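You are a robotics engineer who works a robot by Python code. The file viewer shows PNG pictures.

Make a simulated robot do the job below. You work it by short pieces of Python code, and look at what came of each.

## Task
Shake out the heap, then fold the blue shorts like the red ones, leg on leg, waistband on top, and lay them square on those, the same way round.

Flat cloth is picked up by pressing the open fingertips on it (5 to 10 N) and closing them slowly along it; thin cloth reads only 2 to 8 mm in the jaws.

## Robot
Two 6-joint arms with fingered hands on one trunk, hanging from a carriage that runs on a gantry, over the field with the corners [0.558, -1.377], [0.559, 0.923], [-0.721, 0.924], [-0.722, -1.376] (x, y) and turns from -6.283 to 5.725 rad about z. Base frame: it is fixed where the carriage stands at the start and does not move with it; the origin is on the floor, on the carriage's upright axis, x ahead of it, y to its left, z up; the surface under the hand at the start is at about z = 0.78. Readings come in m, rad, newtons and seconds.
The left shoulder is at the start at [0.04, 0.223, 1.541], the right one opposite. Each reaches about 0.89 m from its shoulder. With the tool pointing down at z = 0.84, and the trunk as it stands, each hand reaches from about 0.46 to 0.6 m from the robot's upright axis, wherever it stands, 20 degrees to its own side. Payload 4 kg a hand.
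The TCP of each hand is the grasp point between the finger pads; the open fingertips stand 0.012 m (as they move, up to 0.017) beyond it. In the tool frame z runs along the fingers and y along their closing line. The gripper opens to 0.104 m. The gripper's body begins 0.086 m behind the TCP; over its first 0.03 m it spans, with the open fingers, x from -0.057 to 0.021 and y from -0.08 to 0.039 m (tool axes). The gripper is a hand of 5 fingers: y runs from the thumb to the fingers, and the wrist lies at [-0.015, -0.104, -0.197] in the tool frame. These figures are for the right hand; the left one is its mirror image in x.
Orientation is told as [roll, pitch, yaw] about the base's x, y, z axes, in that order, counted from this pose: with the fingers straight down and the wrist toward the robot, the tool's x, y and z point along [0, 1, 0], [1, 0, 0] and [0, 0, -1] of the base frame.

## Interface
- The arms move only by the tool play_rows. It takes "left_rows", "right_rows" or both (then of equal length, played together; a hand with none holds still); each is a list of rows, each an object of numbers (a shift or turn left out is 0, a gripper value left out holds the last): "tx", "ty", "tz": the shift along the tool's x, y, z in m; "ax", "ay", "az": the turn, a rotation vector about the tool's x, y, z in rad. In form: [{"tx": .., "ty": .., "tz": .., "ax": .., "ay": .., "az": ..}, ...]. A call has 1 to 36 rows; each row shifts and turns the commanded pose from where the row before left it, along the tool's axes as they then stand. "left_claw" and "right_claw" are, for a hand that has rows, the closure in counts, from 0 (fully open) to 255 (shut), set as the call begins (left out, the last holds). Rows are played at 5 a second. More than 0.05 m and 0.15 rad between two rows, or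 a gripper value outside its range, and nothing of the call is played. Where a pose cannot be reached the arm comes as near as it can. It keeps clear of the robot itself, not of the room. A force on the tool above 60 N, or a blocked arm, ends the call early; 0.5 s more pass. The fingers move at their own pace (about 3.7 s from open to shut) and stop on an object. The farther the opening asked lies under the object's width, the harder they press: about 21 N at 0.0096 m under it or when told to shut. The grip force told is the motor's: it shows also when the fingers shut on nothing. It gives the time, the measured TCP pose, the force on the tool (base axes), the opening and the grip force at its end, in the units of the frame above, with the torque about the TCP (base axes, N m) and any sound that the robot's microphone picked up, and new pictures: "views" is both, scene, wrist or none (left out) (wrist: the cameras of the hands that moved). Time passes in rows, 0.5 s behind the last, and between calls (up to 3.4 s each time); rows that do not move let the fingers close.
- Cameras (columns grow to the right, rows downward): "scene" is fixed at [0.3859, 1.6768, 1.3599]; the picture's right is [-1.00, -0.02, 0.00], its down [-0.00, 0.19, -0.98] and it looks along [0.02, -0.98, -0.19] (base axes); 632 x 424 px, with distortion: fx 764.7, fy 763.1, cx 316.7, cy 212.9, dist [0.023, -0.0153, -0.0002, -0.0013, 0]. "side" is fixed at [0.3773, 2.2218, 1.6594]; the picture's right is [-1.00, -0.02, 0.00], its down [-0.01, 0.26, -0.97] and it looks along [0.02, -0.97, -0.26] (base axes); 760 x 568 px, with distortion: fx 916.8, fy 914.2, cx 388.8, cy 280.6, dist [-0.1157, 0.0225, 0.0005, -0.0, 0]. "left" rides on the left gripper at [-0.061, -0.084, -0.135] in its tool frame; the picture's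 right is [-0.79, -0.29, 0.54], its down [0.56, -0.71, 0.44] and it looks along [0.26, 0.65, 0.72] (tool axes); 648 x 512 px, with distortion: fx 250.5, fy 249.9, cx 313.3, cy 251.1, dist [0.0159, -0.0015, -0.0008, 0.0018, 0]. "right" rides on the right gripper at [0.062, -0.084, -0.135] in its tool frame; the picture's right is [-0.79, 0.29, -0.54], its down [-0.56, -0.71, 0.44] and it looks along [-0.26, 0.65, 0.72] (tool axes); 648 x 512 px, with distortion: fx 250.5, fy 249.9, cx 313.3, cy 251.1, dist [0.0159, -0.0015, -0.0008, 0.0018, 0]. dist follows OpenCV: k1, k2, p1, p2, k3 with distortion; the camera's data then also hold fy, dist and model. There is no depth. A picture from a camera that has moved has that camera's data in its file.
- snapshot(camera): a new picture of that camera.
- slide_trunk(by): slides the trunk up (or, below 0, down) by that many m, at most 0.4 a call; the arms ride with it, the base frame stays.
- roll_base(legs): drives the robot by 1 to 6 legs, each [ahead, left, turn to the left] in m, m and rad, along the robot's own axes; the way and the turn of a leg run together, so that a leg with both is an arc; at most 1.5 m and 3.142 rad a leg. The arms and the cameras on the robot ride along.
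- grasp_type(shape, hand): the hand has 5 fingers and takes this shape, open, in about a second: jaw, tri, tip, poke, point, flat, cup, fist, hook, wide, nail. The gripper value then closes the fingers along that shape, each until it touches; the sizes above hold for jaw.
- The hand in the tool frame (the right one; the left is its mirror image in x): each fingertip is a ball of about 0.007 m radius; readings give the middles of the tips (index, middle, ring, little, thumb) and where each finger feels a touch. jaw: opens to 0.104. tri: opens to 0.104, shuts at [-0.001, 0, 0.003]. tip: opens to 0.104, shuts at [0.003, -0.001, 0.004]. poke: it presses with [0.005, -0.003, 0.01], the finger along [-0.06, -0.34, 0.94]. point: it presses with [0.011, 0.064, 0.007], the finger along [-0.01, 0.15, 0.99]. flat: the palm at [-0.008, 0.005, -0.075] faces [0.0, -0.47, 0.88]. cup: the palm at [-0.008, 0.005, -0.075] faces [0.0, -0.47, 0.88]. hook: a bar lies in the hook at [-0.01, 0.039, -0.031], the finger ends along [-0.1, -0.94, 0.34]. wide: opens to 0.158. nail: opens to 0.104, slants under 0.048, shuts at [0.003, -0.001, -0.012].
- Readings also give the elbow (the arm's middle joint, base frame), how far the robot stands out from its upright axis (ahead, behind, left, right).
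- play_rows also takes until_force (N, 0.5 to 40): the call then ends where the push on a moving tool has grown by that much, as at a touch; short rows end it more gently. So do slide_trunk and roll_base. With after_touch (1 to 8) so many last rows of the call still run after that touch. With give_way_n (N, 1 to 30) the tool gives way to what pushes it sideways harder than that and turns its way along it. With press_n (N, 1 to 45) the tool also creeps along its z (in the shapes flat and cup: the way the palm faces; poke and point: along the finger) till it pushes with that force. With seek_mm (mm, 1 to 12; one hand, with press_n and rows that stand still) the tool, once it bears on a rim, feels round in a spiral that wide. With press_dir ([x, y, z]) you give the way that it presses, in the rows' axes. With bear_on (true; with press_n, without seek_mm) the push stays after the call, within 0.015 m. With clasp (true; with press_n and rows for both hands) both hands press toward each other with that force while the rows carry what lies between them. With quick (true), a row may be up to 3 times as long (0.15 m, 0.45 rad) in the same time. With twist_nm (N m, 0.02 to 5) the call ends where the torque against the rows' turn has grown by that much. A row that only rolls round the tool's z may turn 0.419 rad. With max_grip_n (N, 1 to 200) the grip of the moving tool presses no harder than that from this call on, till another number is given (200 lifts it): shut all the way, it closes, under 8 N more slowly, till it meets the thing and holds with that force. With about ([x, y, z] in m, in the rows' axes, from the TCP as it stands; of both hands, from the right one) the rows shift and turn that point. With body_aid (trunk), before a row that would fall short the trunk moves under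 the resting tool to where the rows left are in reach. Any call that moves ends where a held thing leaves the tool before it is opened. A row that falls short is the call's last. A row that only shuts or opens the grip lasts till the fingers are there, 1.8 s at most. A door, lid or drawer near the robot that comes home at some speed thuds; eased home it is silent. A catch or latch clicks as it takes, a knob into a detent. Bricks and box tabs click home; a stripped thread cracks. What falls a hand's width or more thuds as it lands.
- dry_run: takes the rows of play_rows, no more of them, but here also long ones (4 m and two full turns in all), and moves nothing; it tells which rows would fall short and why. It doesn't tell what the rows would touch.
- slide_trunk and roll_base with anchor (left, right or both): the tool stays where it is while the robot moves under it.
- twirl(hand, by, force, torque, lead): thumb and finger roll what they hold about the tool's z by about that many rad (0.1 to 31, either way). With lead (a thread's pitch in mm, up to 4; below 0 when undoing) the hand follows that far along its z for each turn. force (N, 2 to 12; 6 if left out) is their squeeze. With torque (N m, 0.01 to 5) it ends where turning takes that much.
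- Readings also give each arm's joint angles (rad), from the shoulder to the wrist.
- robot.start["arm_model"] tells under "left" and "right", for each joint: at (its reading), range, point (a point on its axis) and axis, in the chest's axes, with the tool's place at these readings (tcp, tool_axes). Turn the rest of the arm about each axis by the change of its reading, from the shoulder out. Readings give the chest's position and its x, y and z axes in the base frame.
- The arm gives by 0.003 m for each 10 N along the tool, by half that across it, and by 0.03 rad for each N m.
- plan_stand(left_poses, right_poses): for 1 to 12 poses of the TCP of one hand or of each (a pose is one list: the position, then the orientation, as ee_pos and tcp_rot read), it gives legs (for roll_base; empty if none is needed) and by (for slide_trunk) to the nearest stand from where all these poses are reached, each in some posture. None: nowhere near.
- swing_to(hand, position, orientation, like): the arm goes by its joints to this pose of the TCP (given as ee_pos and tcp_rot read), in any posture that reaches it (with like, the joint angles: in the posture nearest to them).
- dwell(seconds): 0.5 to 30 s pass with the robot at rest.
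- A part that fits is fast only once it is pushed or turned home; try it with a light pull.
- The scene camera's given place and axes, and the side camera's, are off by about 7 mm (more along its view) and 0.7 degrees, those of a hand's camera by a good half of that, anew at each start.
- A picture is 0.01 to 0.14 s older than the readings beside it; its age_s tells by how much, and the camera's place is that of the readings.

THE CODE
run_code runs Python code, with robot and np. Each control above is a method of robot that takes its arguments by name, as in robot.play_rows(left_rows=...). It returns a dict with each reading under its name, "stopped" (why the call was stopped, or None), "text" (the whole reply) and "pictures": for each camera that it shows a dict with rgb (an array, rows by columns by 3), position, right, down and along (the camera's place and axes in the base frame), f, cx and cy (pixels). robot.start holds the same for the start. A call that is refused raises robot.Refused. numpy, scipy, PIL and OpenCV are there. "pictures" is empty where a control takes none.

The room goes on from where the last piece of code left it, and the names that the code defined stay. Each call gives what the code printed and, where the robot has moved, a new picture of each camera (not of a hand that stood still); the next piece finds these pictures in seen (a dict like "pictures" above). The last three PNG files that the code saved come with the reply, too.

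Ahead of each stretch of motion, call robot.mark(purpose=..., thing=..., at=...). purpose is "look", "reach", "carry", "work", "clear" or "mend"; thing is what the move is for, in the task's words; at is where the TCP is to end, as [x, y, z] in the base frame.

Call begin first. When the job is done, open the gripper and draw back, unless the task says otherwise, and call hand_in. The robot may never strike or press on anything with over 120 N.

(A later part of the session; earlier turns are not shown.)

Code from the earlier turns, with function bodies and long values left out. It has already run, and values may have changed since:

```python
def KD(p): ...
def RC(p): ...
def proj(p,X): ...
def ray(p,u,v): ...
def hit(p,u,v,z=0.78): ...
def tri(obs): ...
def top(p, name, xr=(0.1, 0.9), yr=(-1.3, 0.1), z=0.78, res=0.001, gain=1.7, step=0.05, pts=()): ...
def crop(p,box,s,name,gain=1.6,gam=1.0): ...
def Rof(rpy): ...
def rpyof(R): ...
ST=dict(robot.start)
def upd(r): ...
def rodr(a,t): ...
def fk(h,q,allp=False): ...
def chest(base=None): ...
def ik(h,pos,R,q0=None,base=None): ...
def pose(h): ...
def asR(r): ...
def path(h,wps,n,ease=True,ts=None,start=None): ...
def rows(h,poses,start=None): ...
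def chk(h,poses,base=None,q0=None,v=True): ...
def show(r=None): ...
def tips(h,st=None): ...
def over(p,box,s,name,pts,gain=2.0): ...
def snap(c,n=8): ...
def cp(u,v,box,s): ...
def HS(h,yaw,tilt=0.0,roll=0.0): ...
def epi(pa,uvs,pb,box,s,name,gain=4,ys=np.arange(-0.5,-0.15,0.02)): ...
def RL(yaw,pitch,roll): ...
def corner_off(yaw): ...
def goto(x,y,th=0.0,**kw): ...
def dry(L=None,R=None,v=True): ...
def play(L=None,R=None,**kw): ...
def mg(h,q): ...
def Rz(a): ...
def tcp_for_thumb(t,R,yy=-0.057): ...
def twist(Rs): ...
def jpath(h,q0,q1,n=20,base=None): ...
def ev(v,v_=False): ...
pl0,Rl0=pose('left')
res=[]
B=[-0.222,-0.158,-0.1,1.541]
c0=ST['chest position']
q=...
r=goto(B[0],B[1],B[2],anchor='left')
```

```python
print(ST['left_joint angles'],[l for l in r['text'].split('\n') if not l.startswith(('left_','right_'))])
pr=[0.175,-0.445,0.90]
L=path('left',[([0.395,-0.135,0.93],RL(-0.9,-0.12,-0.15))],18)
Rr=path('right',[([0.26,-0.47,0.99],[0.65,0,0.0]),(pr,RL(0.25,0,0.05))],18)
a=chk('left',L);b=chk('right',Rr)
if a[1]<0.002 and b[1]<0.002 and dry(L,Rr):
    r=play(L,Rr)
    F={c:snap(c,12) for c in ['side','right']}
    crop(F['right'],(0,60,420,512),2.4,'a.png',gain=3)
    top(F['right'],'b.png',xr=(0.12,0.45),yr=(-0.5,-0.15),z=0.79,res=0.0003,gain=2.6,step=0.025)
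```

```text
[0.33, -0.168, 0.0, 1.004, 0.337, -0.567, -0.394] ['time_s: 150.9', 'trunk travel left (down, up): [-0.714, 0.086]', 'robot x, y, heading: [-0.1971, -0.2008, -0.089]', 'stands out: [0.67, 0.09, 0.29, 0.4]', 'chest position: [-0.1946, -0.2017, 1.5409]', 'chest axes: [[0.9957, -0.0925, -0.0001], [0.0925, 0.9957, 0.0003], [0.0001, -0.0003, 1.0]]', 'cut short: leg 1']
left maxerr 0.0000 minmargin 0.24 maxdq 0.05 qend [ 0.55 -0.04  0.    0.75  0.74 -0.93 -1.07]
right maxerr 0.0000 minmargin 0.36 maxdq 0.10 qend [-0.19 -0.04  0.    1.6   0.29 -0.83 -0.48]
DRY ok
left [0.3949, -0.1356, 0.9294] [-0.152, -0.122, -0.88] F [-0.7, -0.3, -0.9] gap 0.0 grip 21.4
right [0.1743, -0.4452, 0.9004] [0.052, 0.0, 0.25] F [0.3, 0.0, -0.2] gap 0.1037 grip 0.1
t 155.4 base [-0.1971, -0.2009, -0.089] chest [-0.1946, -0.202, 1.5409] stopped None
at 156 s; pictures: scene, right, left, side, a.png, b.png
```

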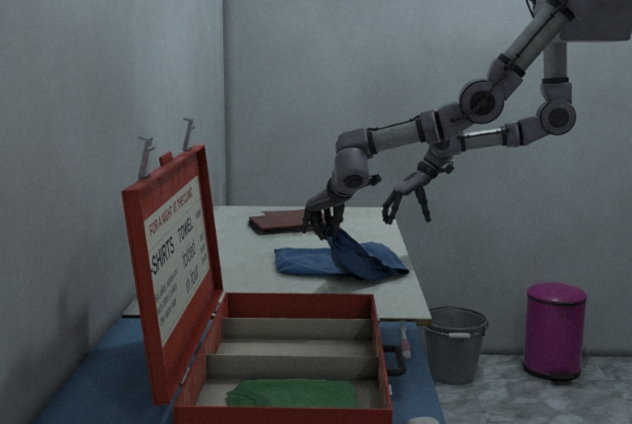

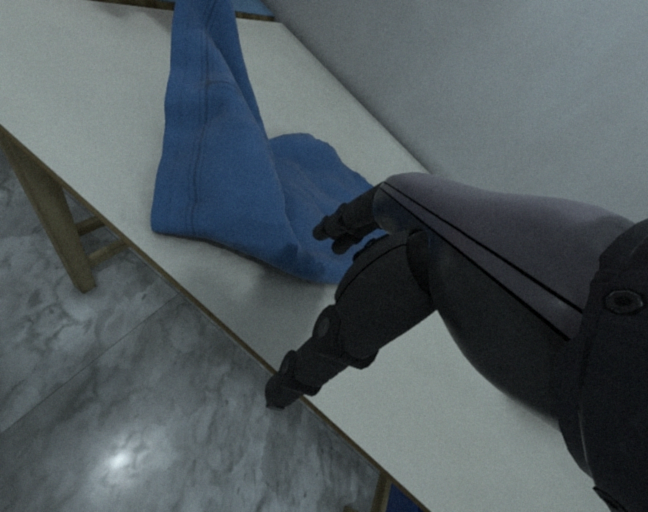

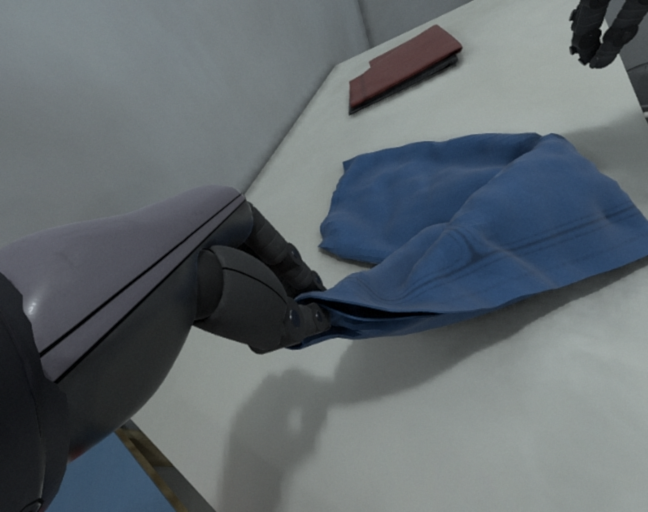

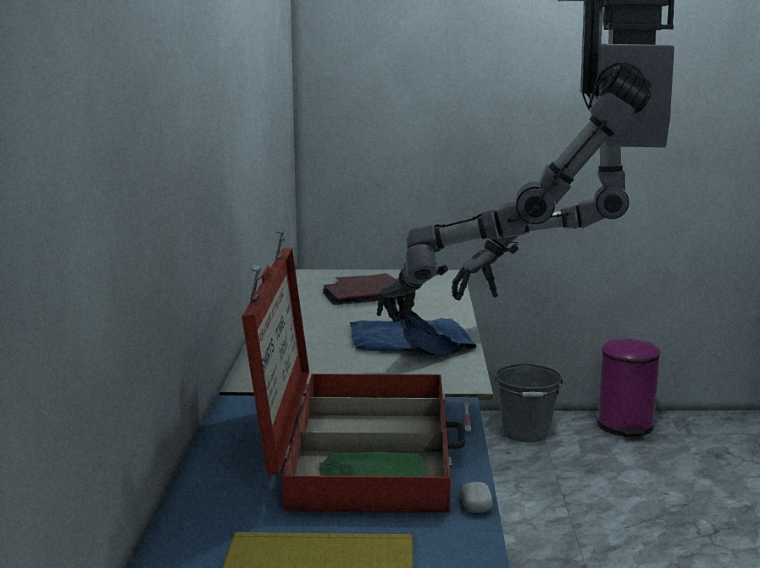

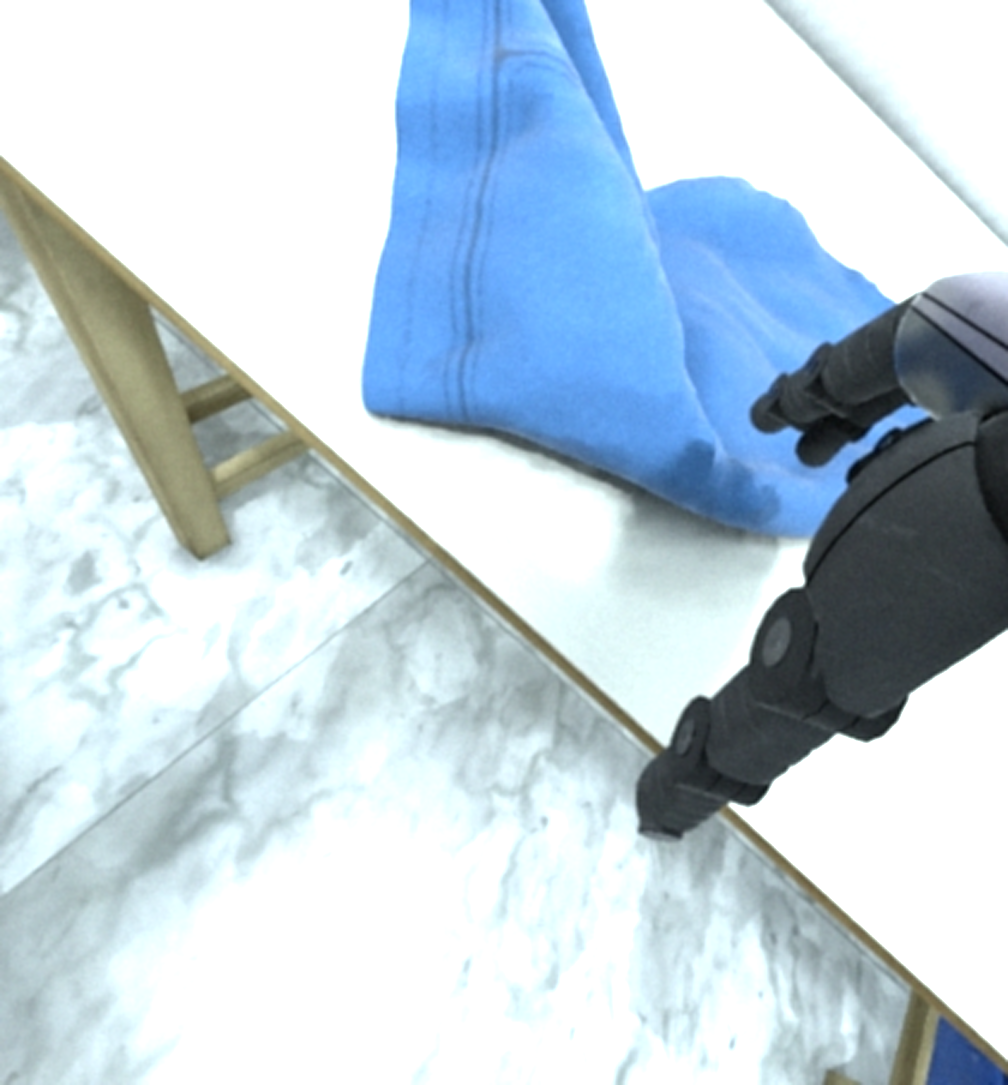

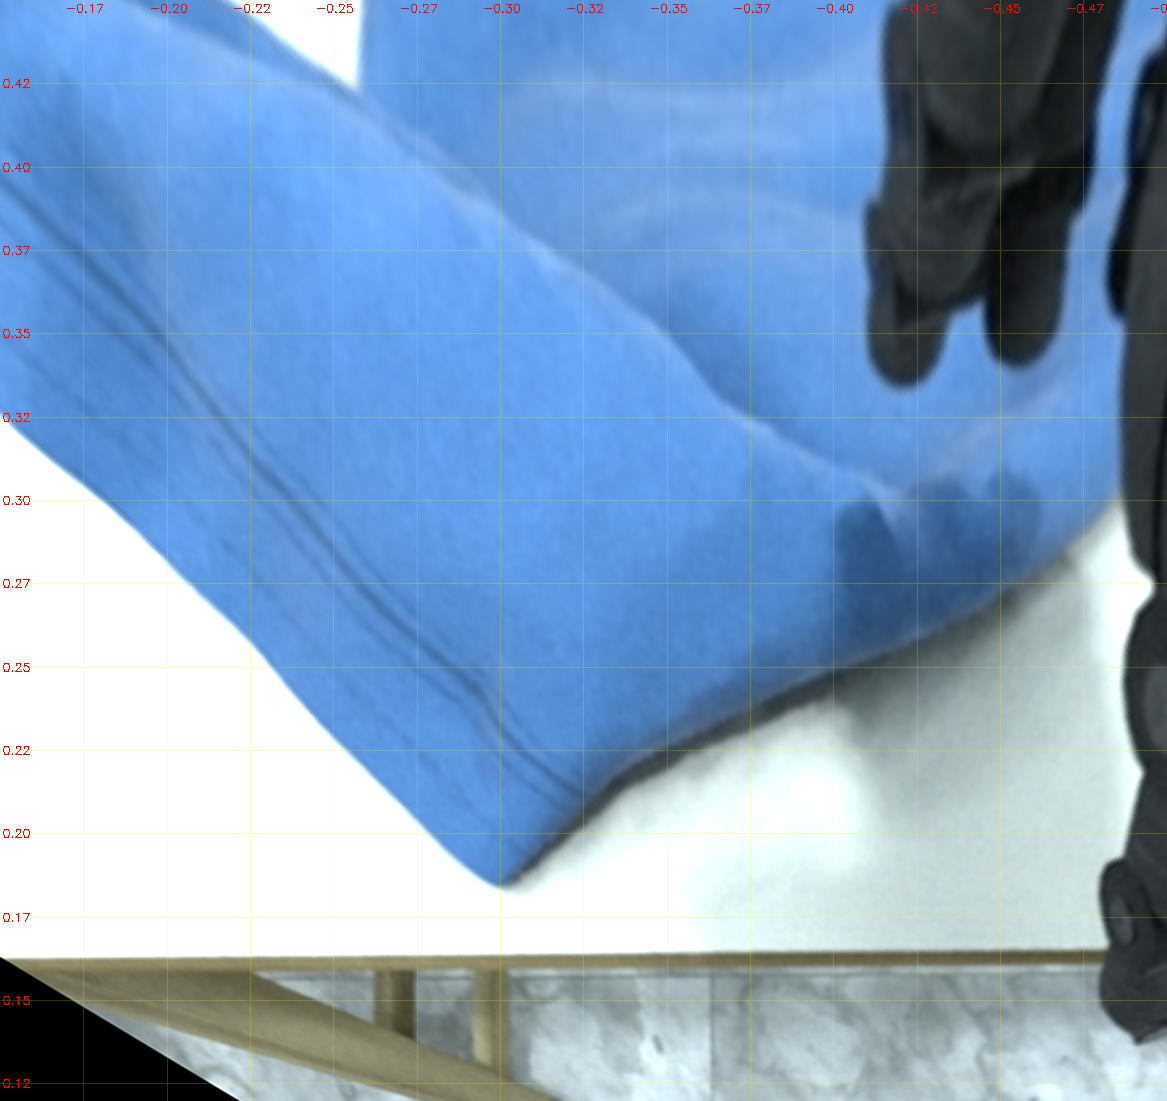

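```python
g=np.array([0.224,-0.302,0.815]);Rg=RL(0.72,0,0.03)
for dy in [0.05,0.07,0.09]:
    B=[-0.19,-0.202+dy,-0.093,1.541]
    q,e,m=ik('left',ST['left_ee_pos'],ST['left_tcp_rot'],base=B);q2,e2,m=ik('right',[0.236,-0.291,0.79],Rg,base=B)
    print(dy,q,'%.3f %.2f'%(e,mg('left',q)),q2,'%.3f %.2f'%(e2,mg('right',q2)))
r=goto(-0.19,-0.132,-0.093,anchor='left')
p0,_=pose('right')
Rr=path('right',[([0.212,-0.318,0.865],RL(0.62,0,0.03)),(g,Rg)],12)
b=chk('right',Rr)
if b[1]<0.002 and dry(R=Rr+[(np.array([0.236,-0.291,0.79]),Rg)]):
    r=play(R=Rr,right_claw=150)
    print(tips('right'))
    F={c:snap(c,12) for c in ['side','right']}
    crop(F['right'],(100,150,450,450),3,'a.png',gain=3)
    crop(F['side'],(400,280,510,380),9,'b.png',gain=3.5)
```

```text
0.05 [ 0.553 -0.129  0.     0.724  0.655 -0.872 -1.031] 0.000 0.20 [ 0.281 -0.135  0.     0.683  0.621 -0.606 -1.248] 0.000 0.11
0.07 [ 0.575 -0.161  0.     0.677  0.632 -0.836 -1.023] 0.000 0.17 [ 0.283 -0.101  0.     0.691  0.664 -0.63  -1.274] 0.000 0.14
0.09 [ 0.604 -0.191  0.     0.615  0.615 -0.794 -1.019] 0.000 0.15 [ 0.289 -0.066  0.     0.69   0.71  -0.65  -1.303] 0.000 0.18
left [0.3951, -0.1376, 0.93] [-0.152, -0.122, -0.878] F [0.1, 0.1, -1.0] gap 0.0 grip 21.3
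right [0.1796, -0.3771, 0.9007] [0.052, 0.0, 0.251] F [0.4, 0.1, -0.2] gap 0.1037 grip 0.0
t 157.6 base [-0.1905, -0.1344, -0.09] chest [-0.19, -0.1341, 1.5409] stopped None
right maxerr 0.0000 minmargin 0.30 maxdq 0.09 qend [ 0.14 -0.1   0.    0.98  0.56 -0.76 -1.15]
DRY ok
left [0.3949, -0.1372, 0.9297] [-0.152, -0.122, -0.878] F [-0.1, -0.1, -0.8] gap 0.0 grip 20.8
right [0.224, -0.3014, 0.8151] [0.031, 0.002, 0.717] F [0.3, -0.1, 0.6] gap 0.0425 grip 0.1
t 160.6 base [-0.1905, -0.1343, -0.09] chest [-0.19, -0.134, 1.5409] stopped None
[[ 0.24  -0.277  0.811]
 [ 0.251 -0.291  0.811]
 [ 0.265 -0.303  0.815]
 [ 0.279 -0.319  0.826]
 [ 0.202 -0.321  0.812]]
at 161 s; pictures: scene, right, side, a.png, b.png
```

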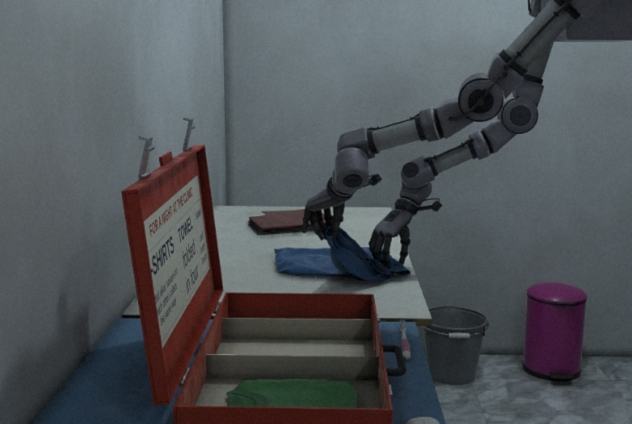

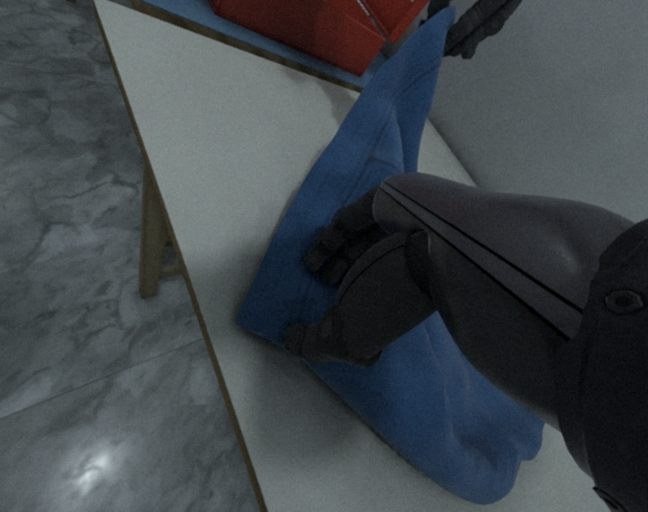

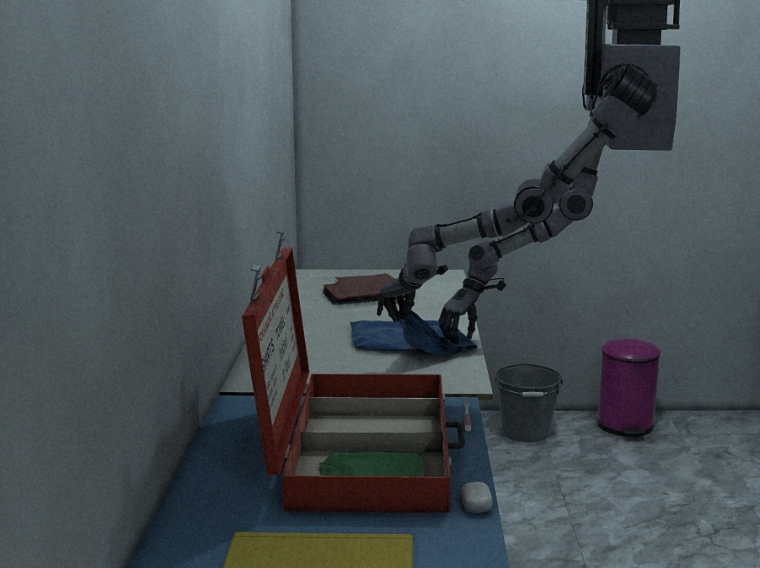

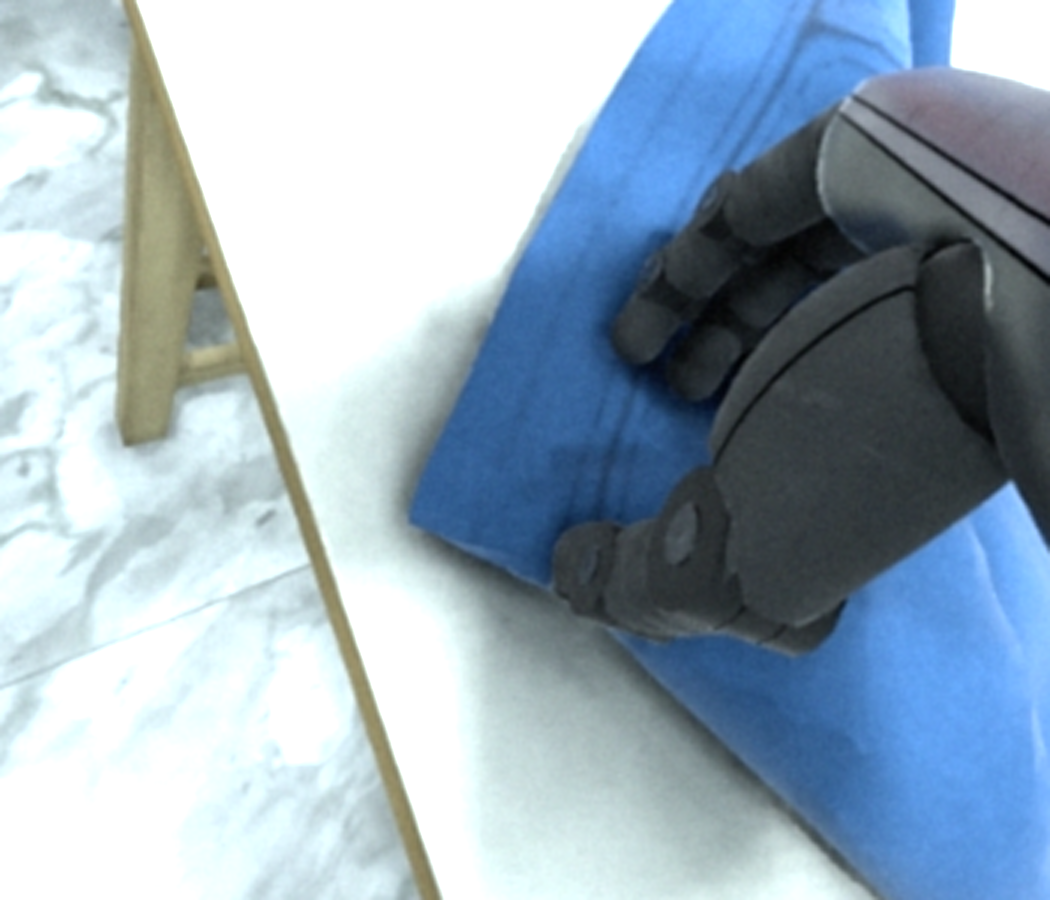

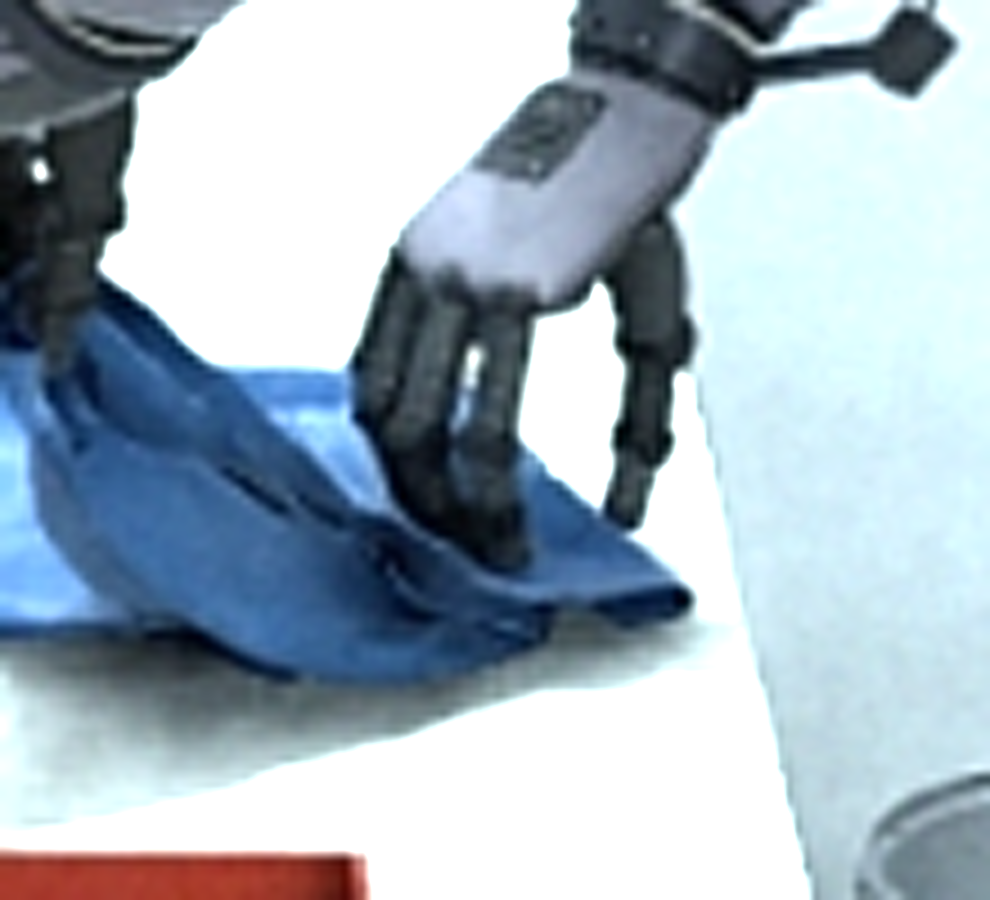

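```python
Rg=RL(0.74,-0.28,0.03)
ft=np.array(ST['right_fingertips'])
g=np.array([0.189,-0.328,0.7885])-Rg@ft[4];print(g,g+ft@Rg.T)
Rr=path('right',[(g,Rg)],7)
pl,_=pose('left');L=path('left',[(pl+[-0.014,-0.012,-0.005],None)],7)
if dry(L,Rr):
    robot.mark(purpose="reach",thing="other end of the waistband of the blue shorts",at=[float(x) for x in g])
    r=play(L,Rr)
    F={c:snap(c,12) for c in ['side','right']}
    crop(F['right'],(100,150,450,450),3,'a.png',gain=3)
    crop(F['side'],(400,280,510,380),9,'b.png',gain=3.5)
```

```text
[ 0.209 -0.31   0.799] [[ 0.225 -0.285  0.804]
 [ 0.236 -0.299  0.803]
 [ 0.249 -0.311  0.807]
 [ 0.261 -0.33   0.818]
 [ 0.189 -0.328  0.788]]
DRY ok
left [0.3811, -0.1499, 0.925] [-0.152, -0.122, -0.876] F [-0.1, 0.2, -0.8] gap 0.0 grip 20.5
right [0.21, -0.3101, 0.7999] [0.024, -0.281, 0.731] F [0.1, -0.2, 4.8] gap 0.043 grip 0.1
t 162.5 base [-0.1905, -0.1343, -0.09] chest [-0.1898, -0.134, 1.541] stopped None
at 163 s; pictures: scene, right, left, side, a.png, b.png
```

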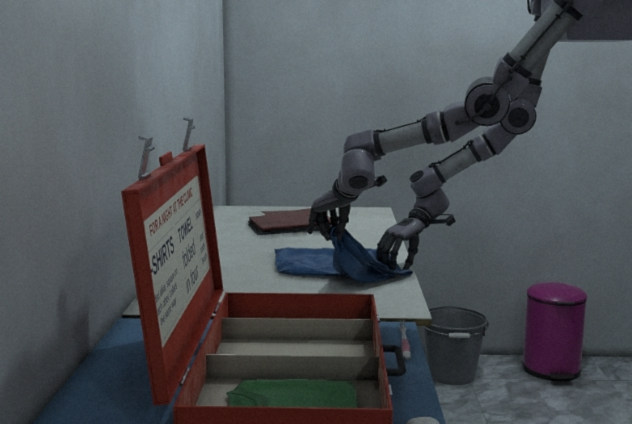

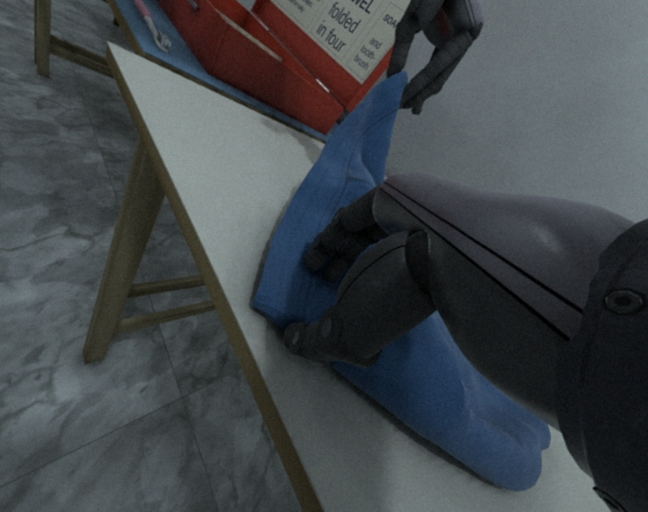

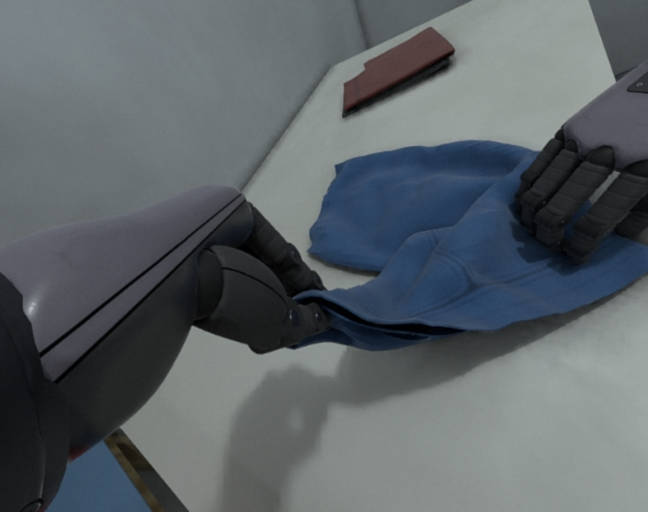

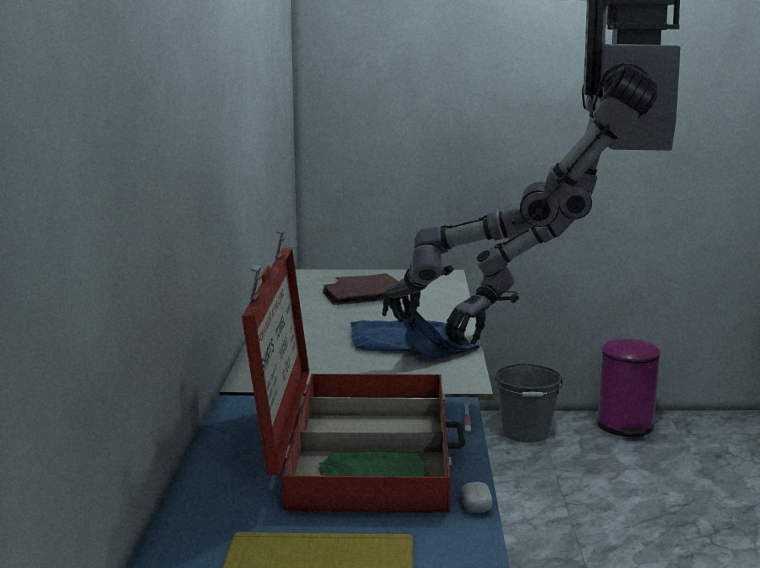

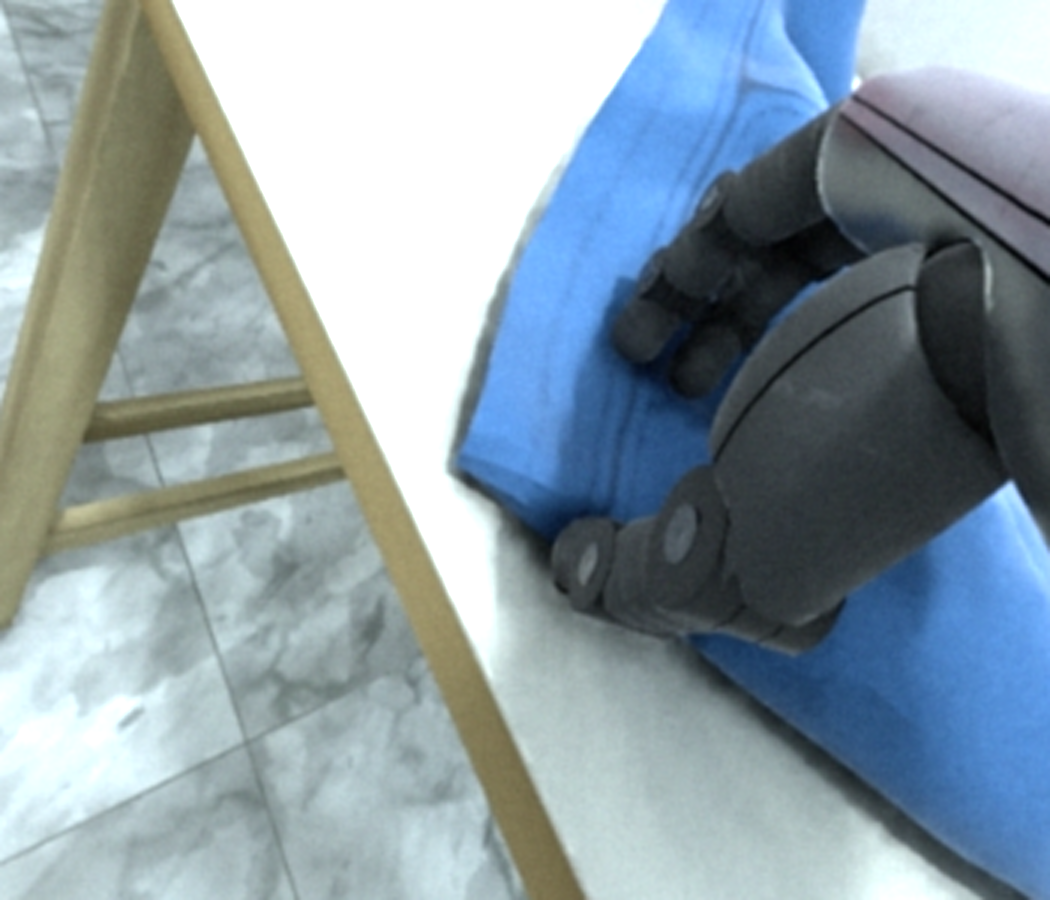

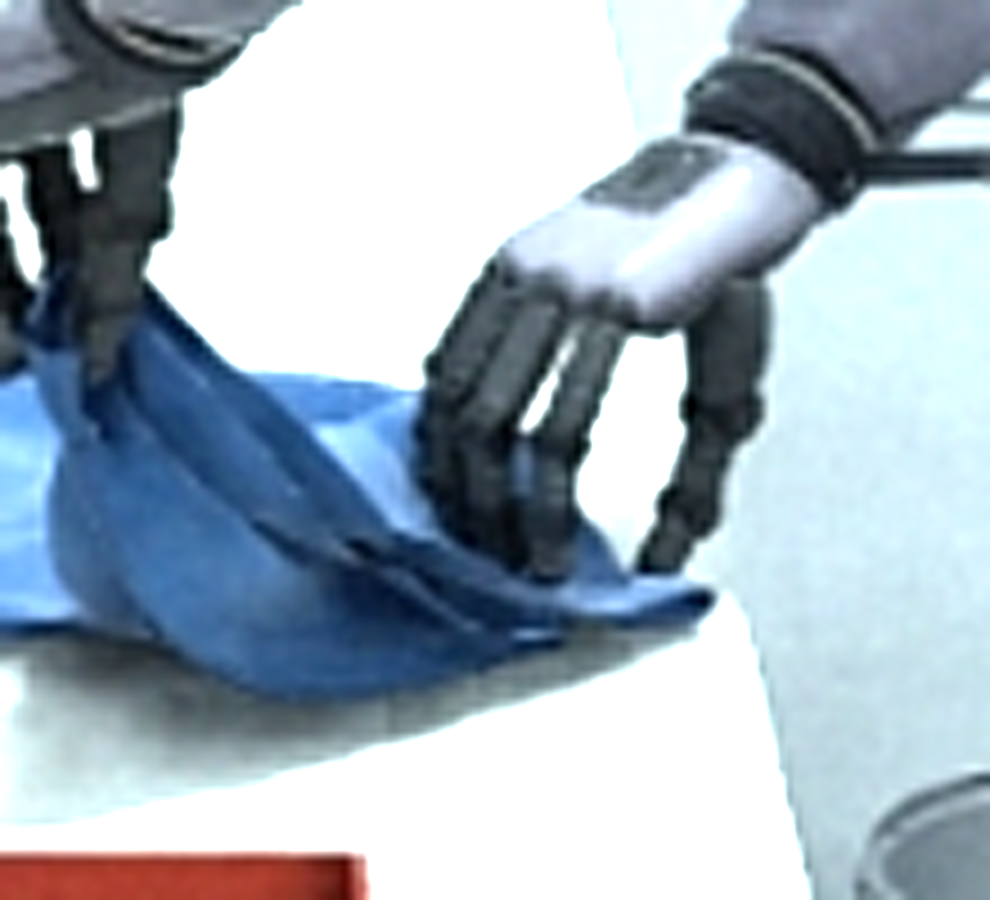

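```python
p0,R_=pose('right');d=np.array([np.cos(0.74),np.sin(0.74),0])
Rr=path('right',[(p0-0.005*d+[0,0,-0.0055],None)],8,ease=False);Rr+=[Rr[-1]]*4
pl,_=pose('left');L=path('left',[(pl+[-0.012,-0.010,0],None)],8,ease=False);L+=[L[-1]]*4
r=play(L,Rr,right_claw=255)
print(ST['right_fingertips'])
F={c:snap(c,12) for c in ['side','right']}
crop(F['right'],(130,150,450,450),3,'a.png',gain=3)
crop(F['side'],(400,280,510,380),9,'b.png',gain=3.5)
```

```text
left [0.3694, -0.1604, 0.9248] [-0.15, -0.122, -0.878] F [-0.3, 0.1, -0.7] gap 0.0 grip 21.0
right [0.2072, -0.3125, 0.7959] [0.03, -0.29, 0.731] F [0.5, 0.5, 6.3] gap 0.0 grip 20.6
t 166.0 base [-0.1905, -0.1343, -0.09] chest [-0.1897, -0.1339, 1.5409] stopped None
[[0.006, 0.0045, 0.0046], [-0.0101, 0.0032, 0.005], [-0.0258, -0.0007, -0.0001], [-0.0434, 0.0011, -0.0115], [-0.0005, -0.0086, 0.0036]]
at 166 s; pictures: scene, right, left, side, a.png, b.png
```

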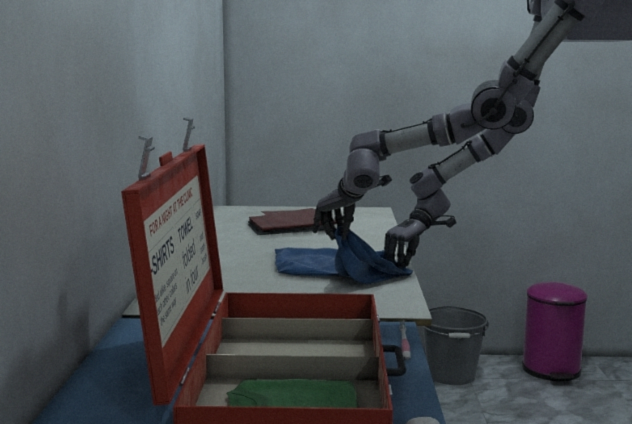

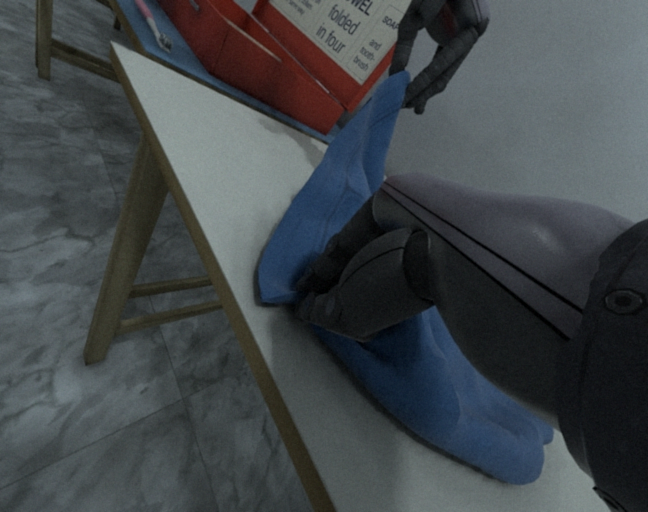

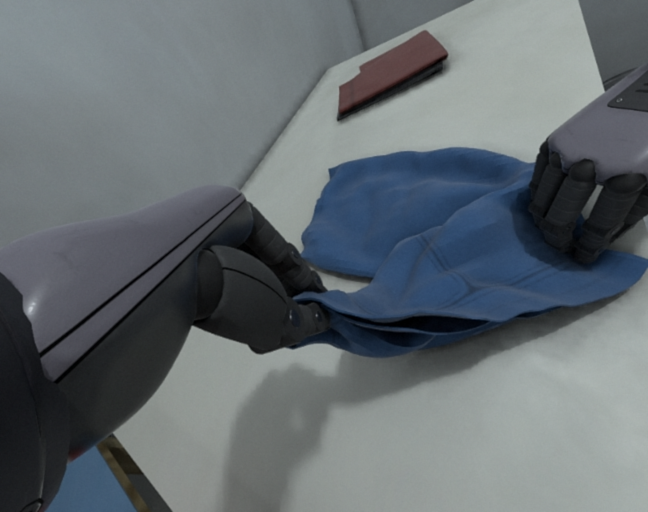

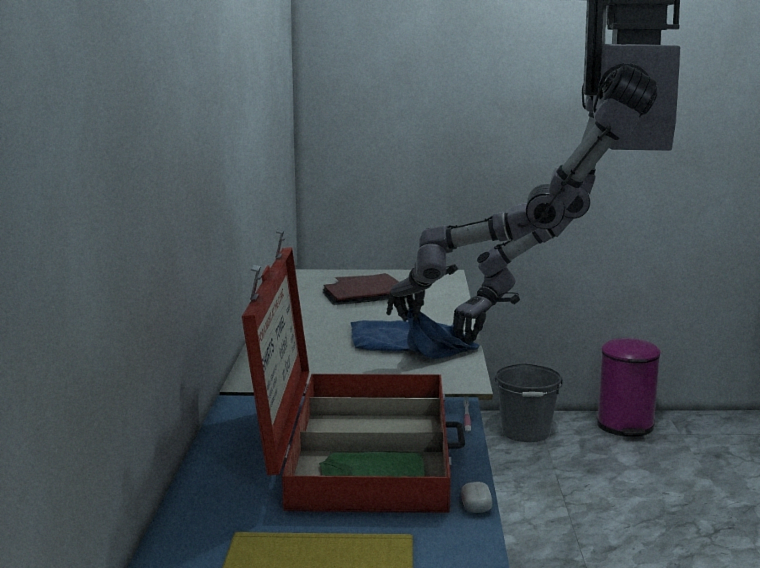

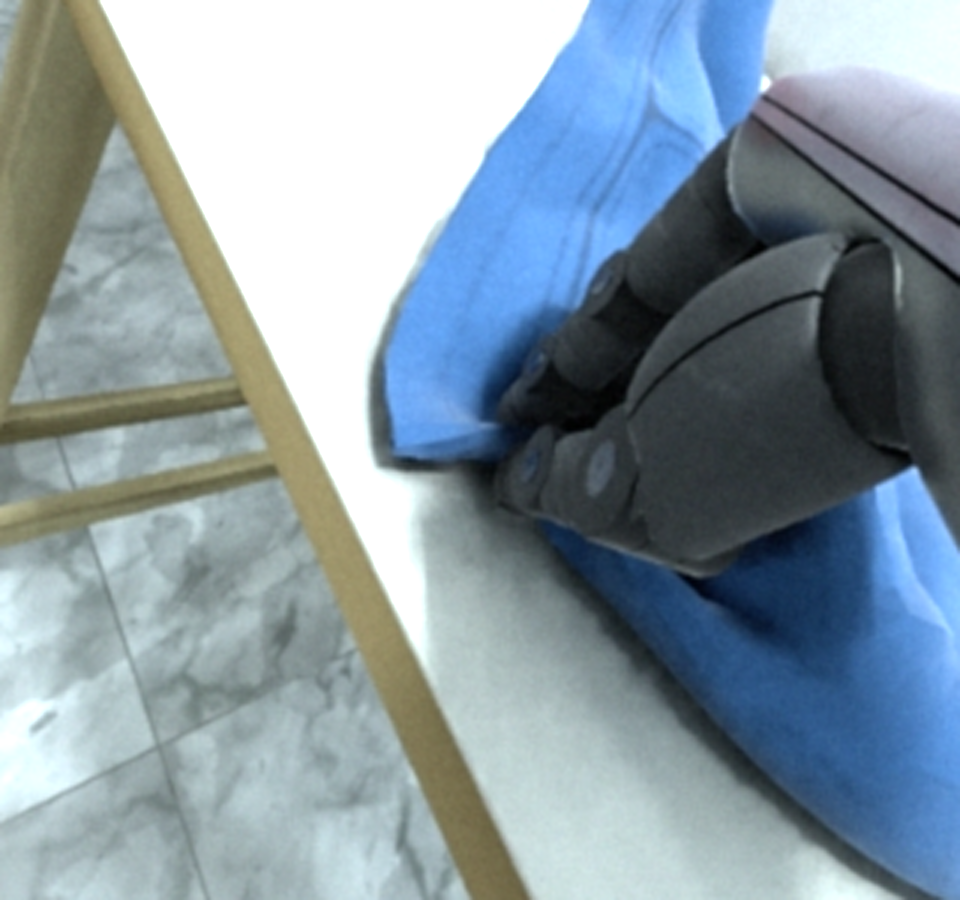

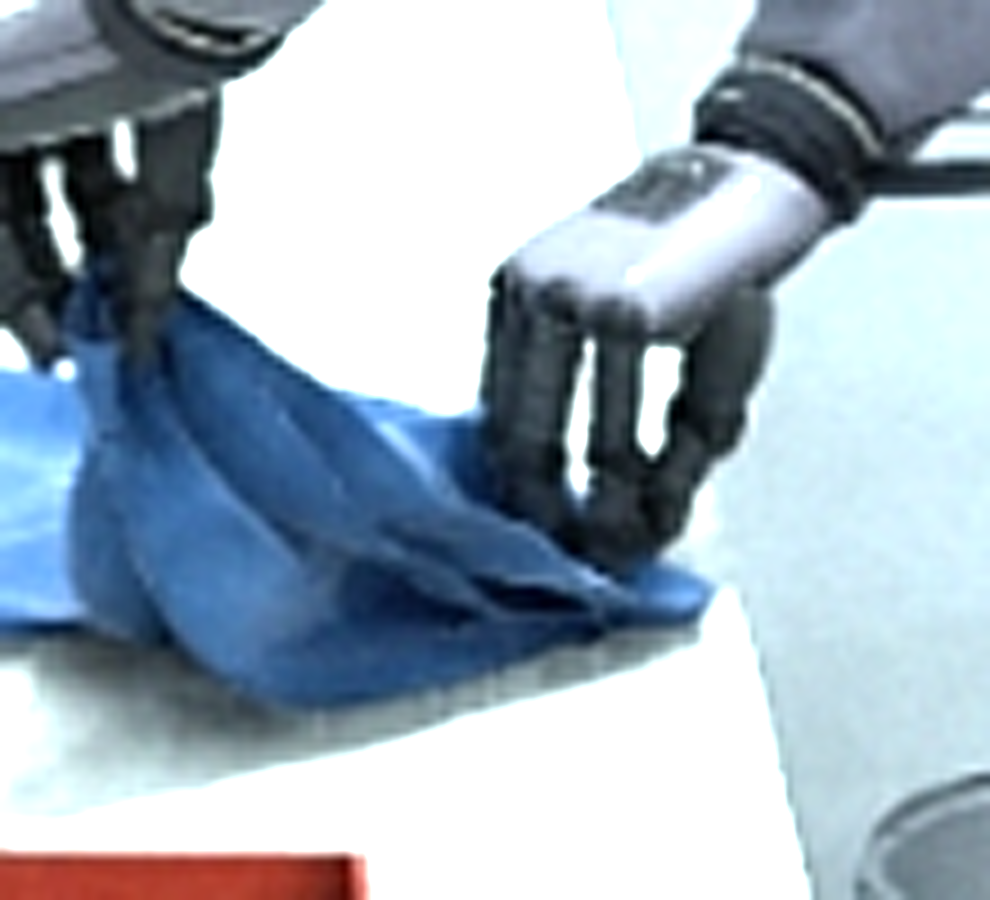

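```python
p0,R_=pose('right')
pe=p0+[0.0,-0.012,0.075]
Rr=path('right',[(p0+[0,0,0.025],None),(pe,None)],7)
robot.mark(purpose="work",thing="shake out the blue shorts",at=[float(x) for x in pe])
if dry(R=Rr):
    r=play(R=Rr)
    print(ST['right_fingertips'])
    F={c:snap(c,12) for c in ['side','right']}
    crop(F['right'],(130,150,450,450),3,'a.png',gain=3)
    crop(F['side'],(380,270,510,380),8,'b.png',gain=3.5)
```

```text
DRY ok
left [0.369, -0.1602, 0.9247] [-0.152, -0.122, -0.878] F [-0.1, 0.1, -0.8] gap 0.0 grip 21.0
right [0.2056, -0.3242, 0.8687] [0.031, -0.284, 0.73] F [0.5, 0.1, -0.7] gap 0.0 grip 21.0
t 167.8 base [-0.1905, -0.1343, -0.09] chest [-0.1899, -0.1339, 1.5409] stopped None
[[0.006, 0.0045, 0.0046], [-0.0101, 0.0032, 0.005], [-0.0258, -0.0007, -0.0001], [-0.0434, 0.0011, -0.0115], [-0.0005, -0.0086, 0.0036]]
at 168 s; pictures: scene, right, side, a.png, b.png
```

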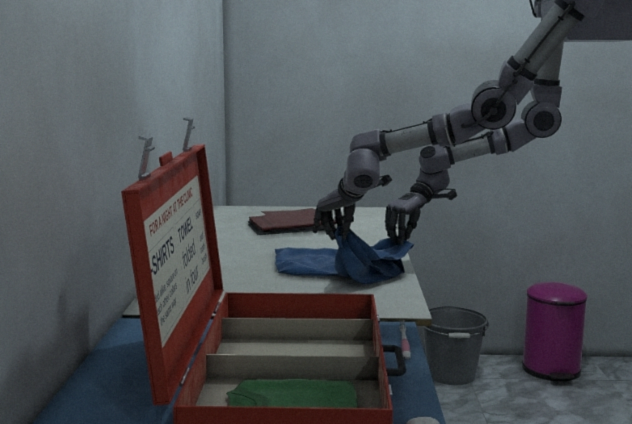

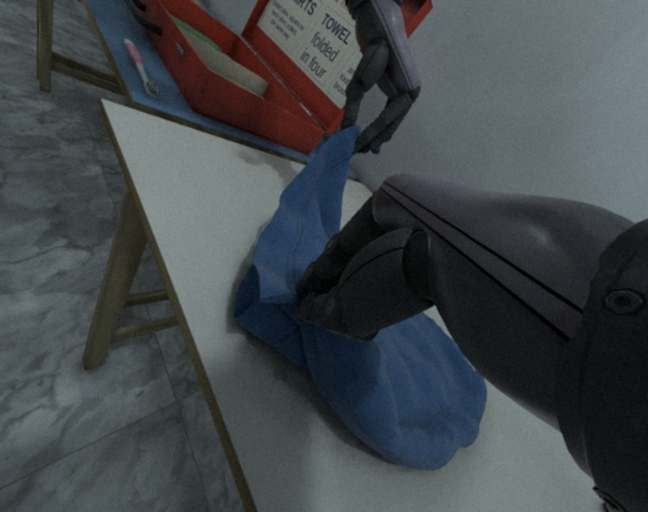

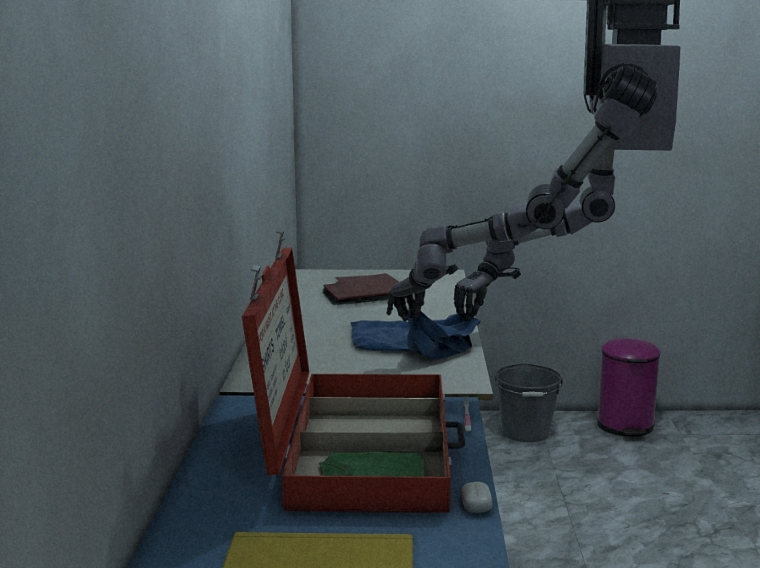

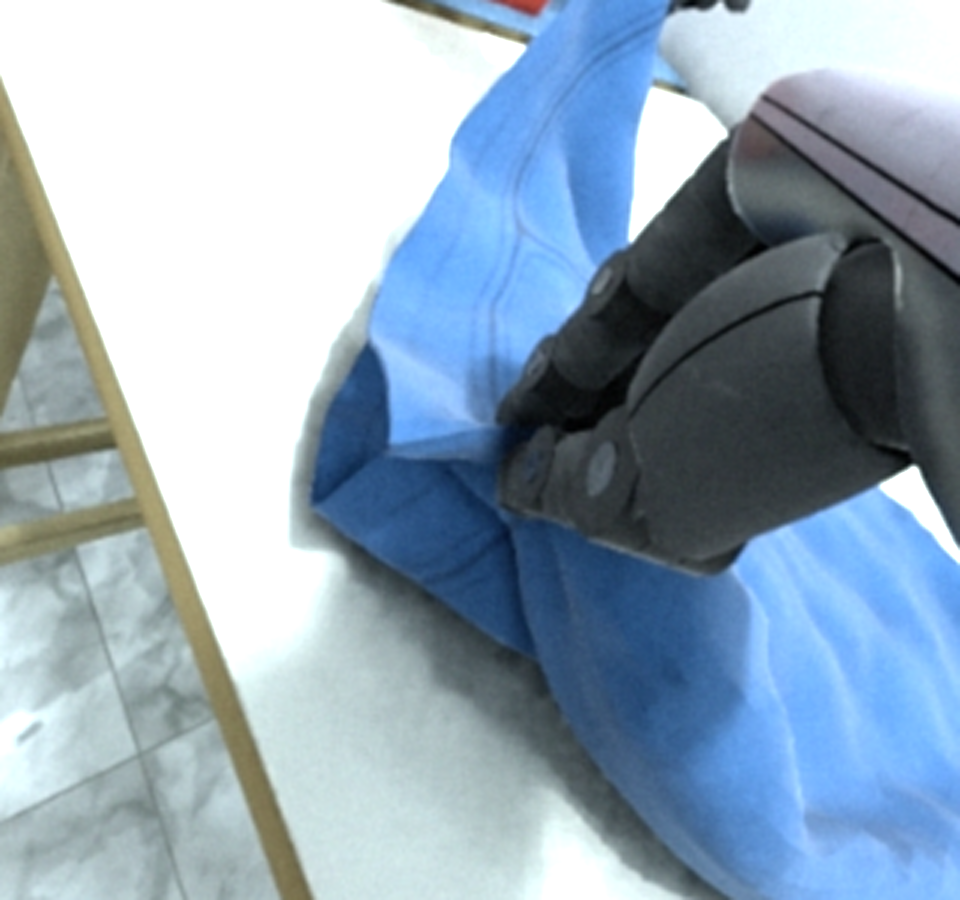

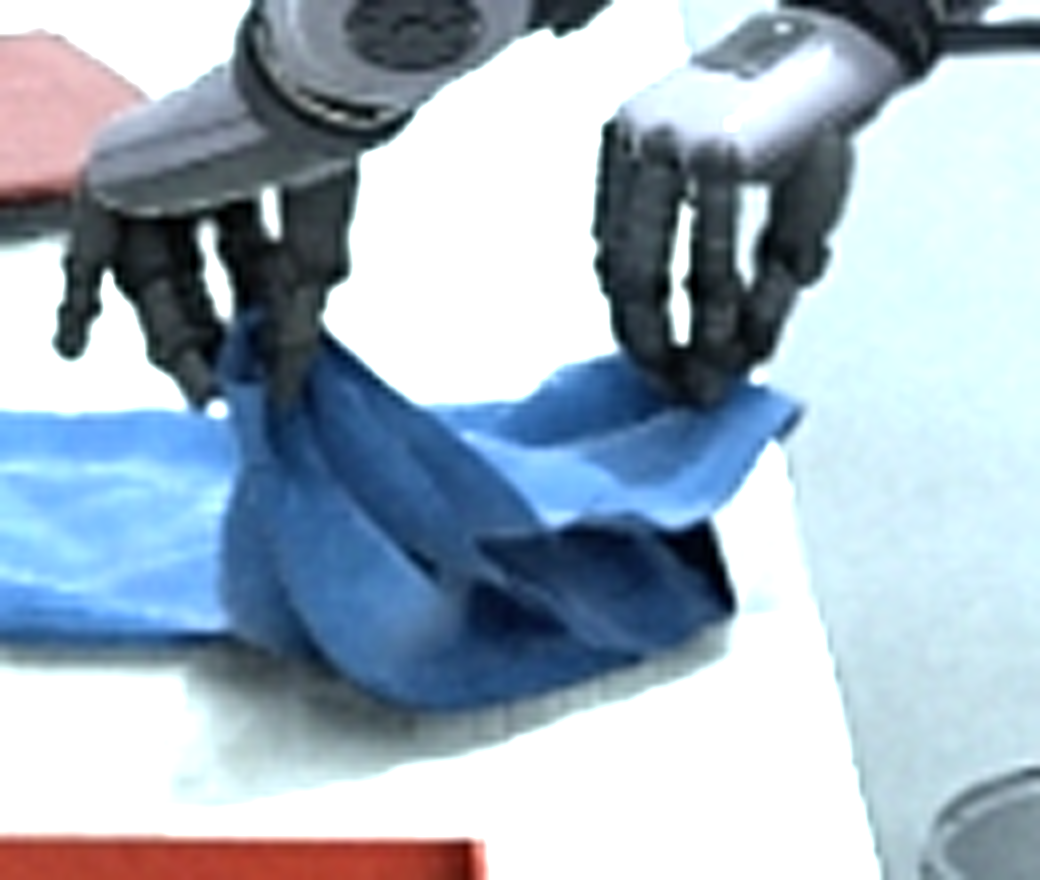

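```python
def W(x,y,z):
    c,Rc=chest();p=c+Rc@[x,y,0];return np.array([p[0],p[1],z])
def hd():
    c,Rc=chest();return np.arctan2(Rc[1,0],Rc[0,0])
h=hd()
pl=W(0.68,0.148,1.32);pr=W(0.68,-0.148,1.32)
L=path('left',[(W(0.58,0.10,1.02),RL(h-0.7,-0.25,-0.15)),(W(0.63,0.14,1.17),RL(h-0.45,-0.45,-0.1)),(pl,RL(h-0.25,-0.55,-0.15))],26,ts=[0,1,2,3])
Rr=path('right',[(W(0.50,-0.17,1.0),RL(h+0.8,-0.35,0.0)),(W(0.60,-0.15,1.17),RL(h+0.75,-0.5,-0.1)),(pr,RL(h+0.75,-0.6,-0.15))],26,ts=[0,1,2,3])
a=chk('left',L);b=chk('right',Rr)
print([round(float(np.linalg.norm(a_[0]-b_[0])),3) for a_,b_ in zip(L,Rr)])
if max(a[1],b[1])<0.002 and dry(L,Rr):
    robot.mark(purpose="work",thing="shake out the blue shorts",at=[float(x) for x in (pl+pr)/2])
    r=play(L,Rr)
    F={c:snap(c,8) for c in ['side','right','left']}
    crop(F['side'],(290,120,480,370),4,'a.png',gain=3.5)
    crop(F['right'],(0,150,450,512),2.5,'b.png',gain=3)
    crop(F['left'],(200,150,648,512),2.5,'c.png',gain=3)
```

```text
left maxerr 0.0000 minmargin 0.19 maxdq 0.07 qend [ 0.53 -0.18  0.    1.76  0.16 -1.14 -0.13]
right maxerr 0.0000 minmargin 0.43 maxdq 0.04 qend [ 0.59  0.03  0.    1.71  0.74 -1.23 -0.69]
[0.241, 0.244, 0.248, 0.254, 0.259, 0.265, 0.271, 0.276, 0.281, 0.284, 0.286, 0.288, 0.29, 0.291, 0.291, 0.292, 0.291, 0.291, 0.292, 0.292, 0.292, 0.293, 0.294, 0.295, 0.295, 0.296]
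DRY ok
left [0.5007, -0.0483, 1.3202] [-0.171, -0.546, -0.253] F [0.3, -2.2, -1.8] gap 0.0 grip 21.4
right [0.4749, -0.3413, 1.3194] [-0.176, -0.59, 0.761] F [0.4, 1.9, -1.5] gap 0.0 grip 21.5
t 173.7 base [-0.1905, -0.1343, -0.09] chest [-0.19, -0.1338, 1.5409] stopped None
at 175 s; pictures: scene, right, left, side, a.png, b.png, c.png
```

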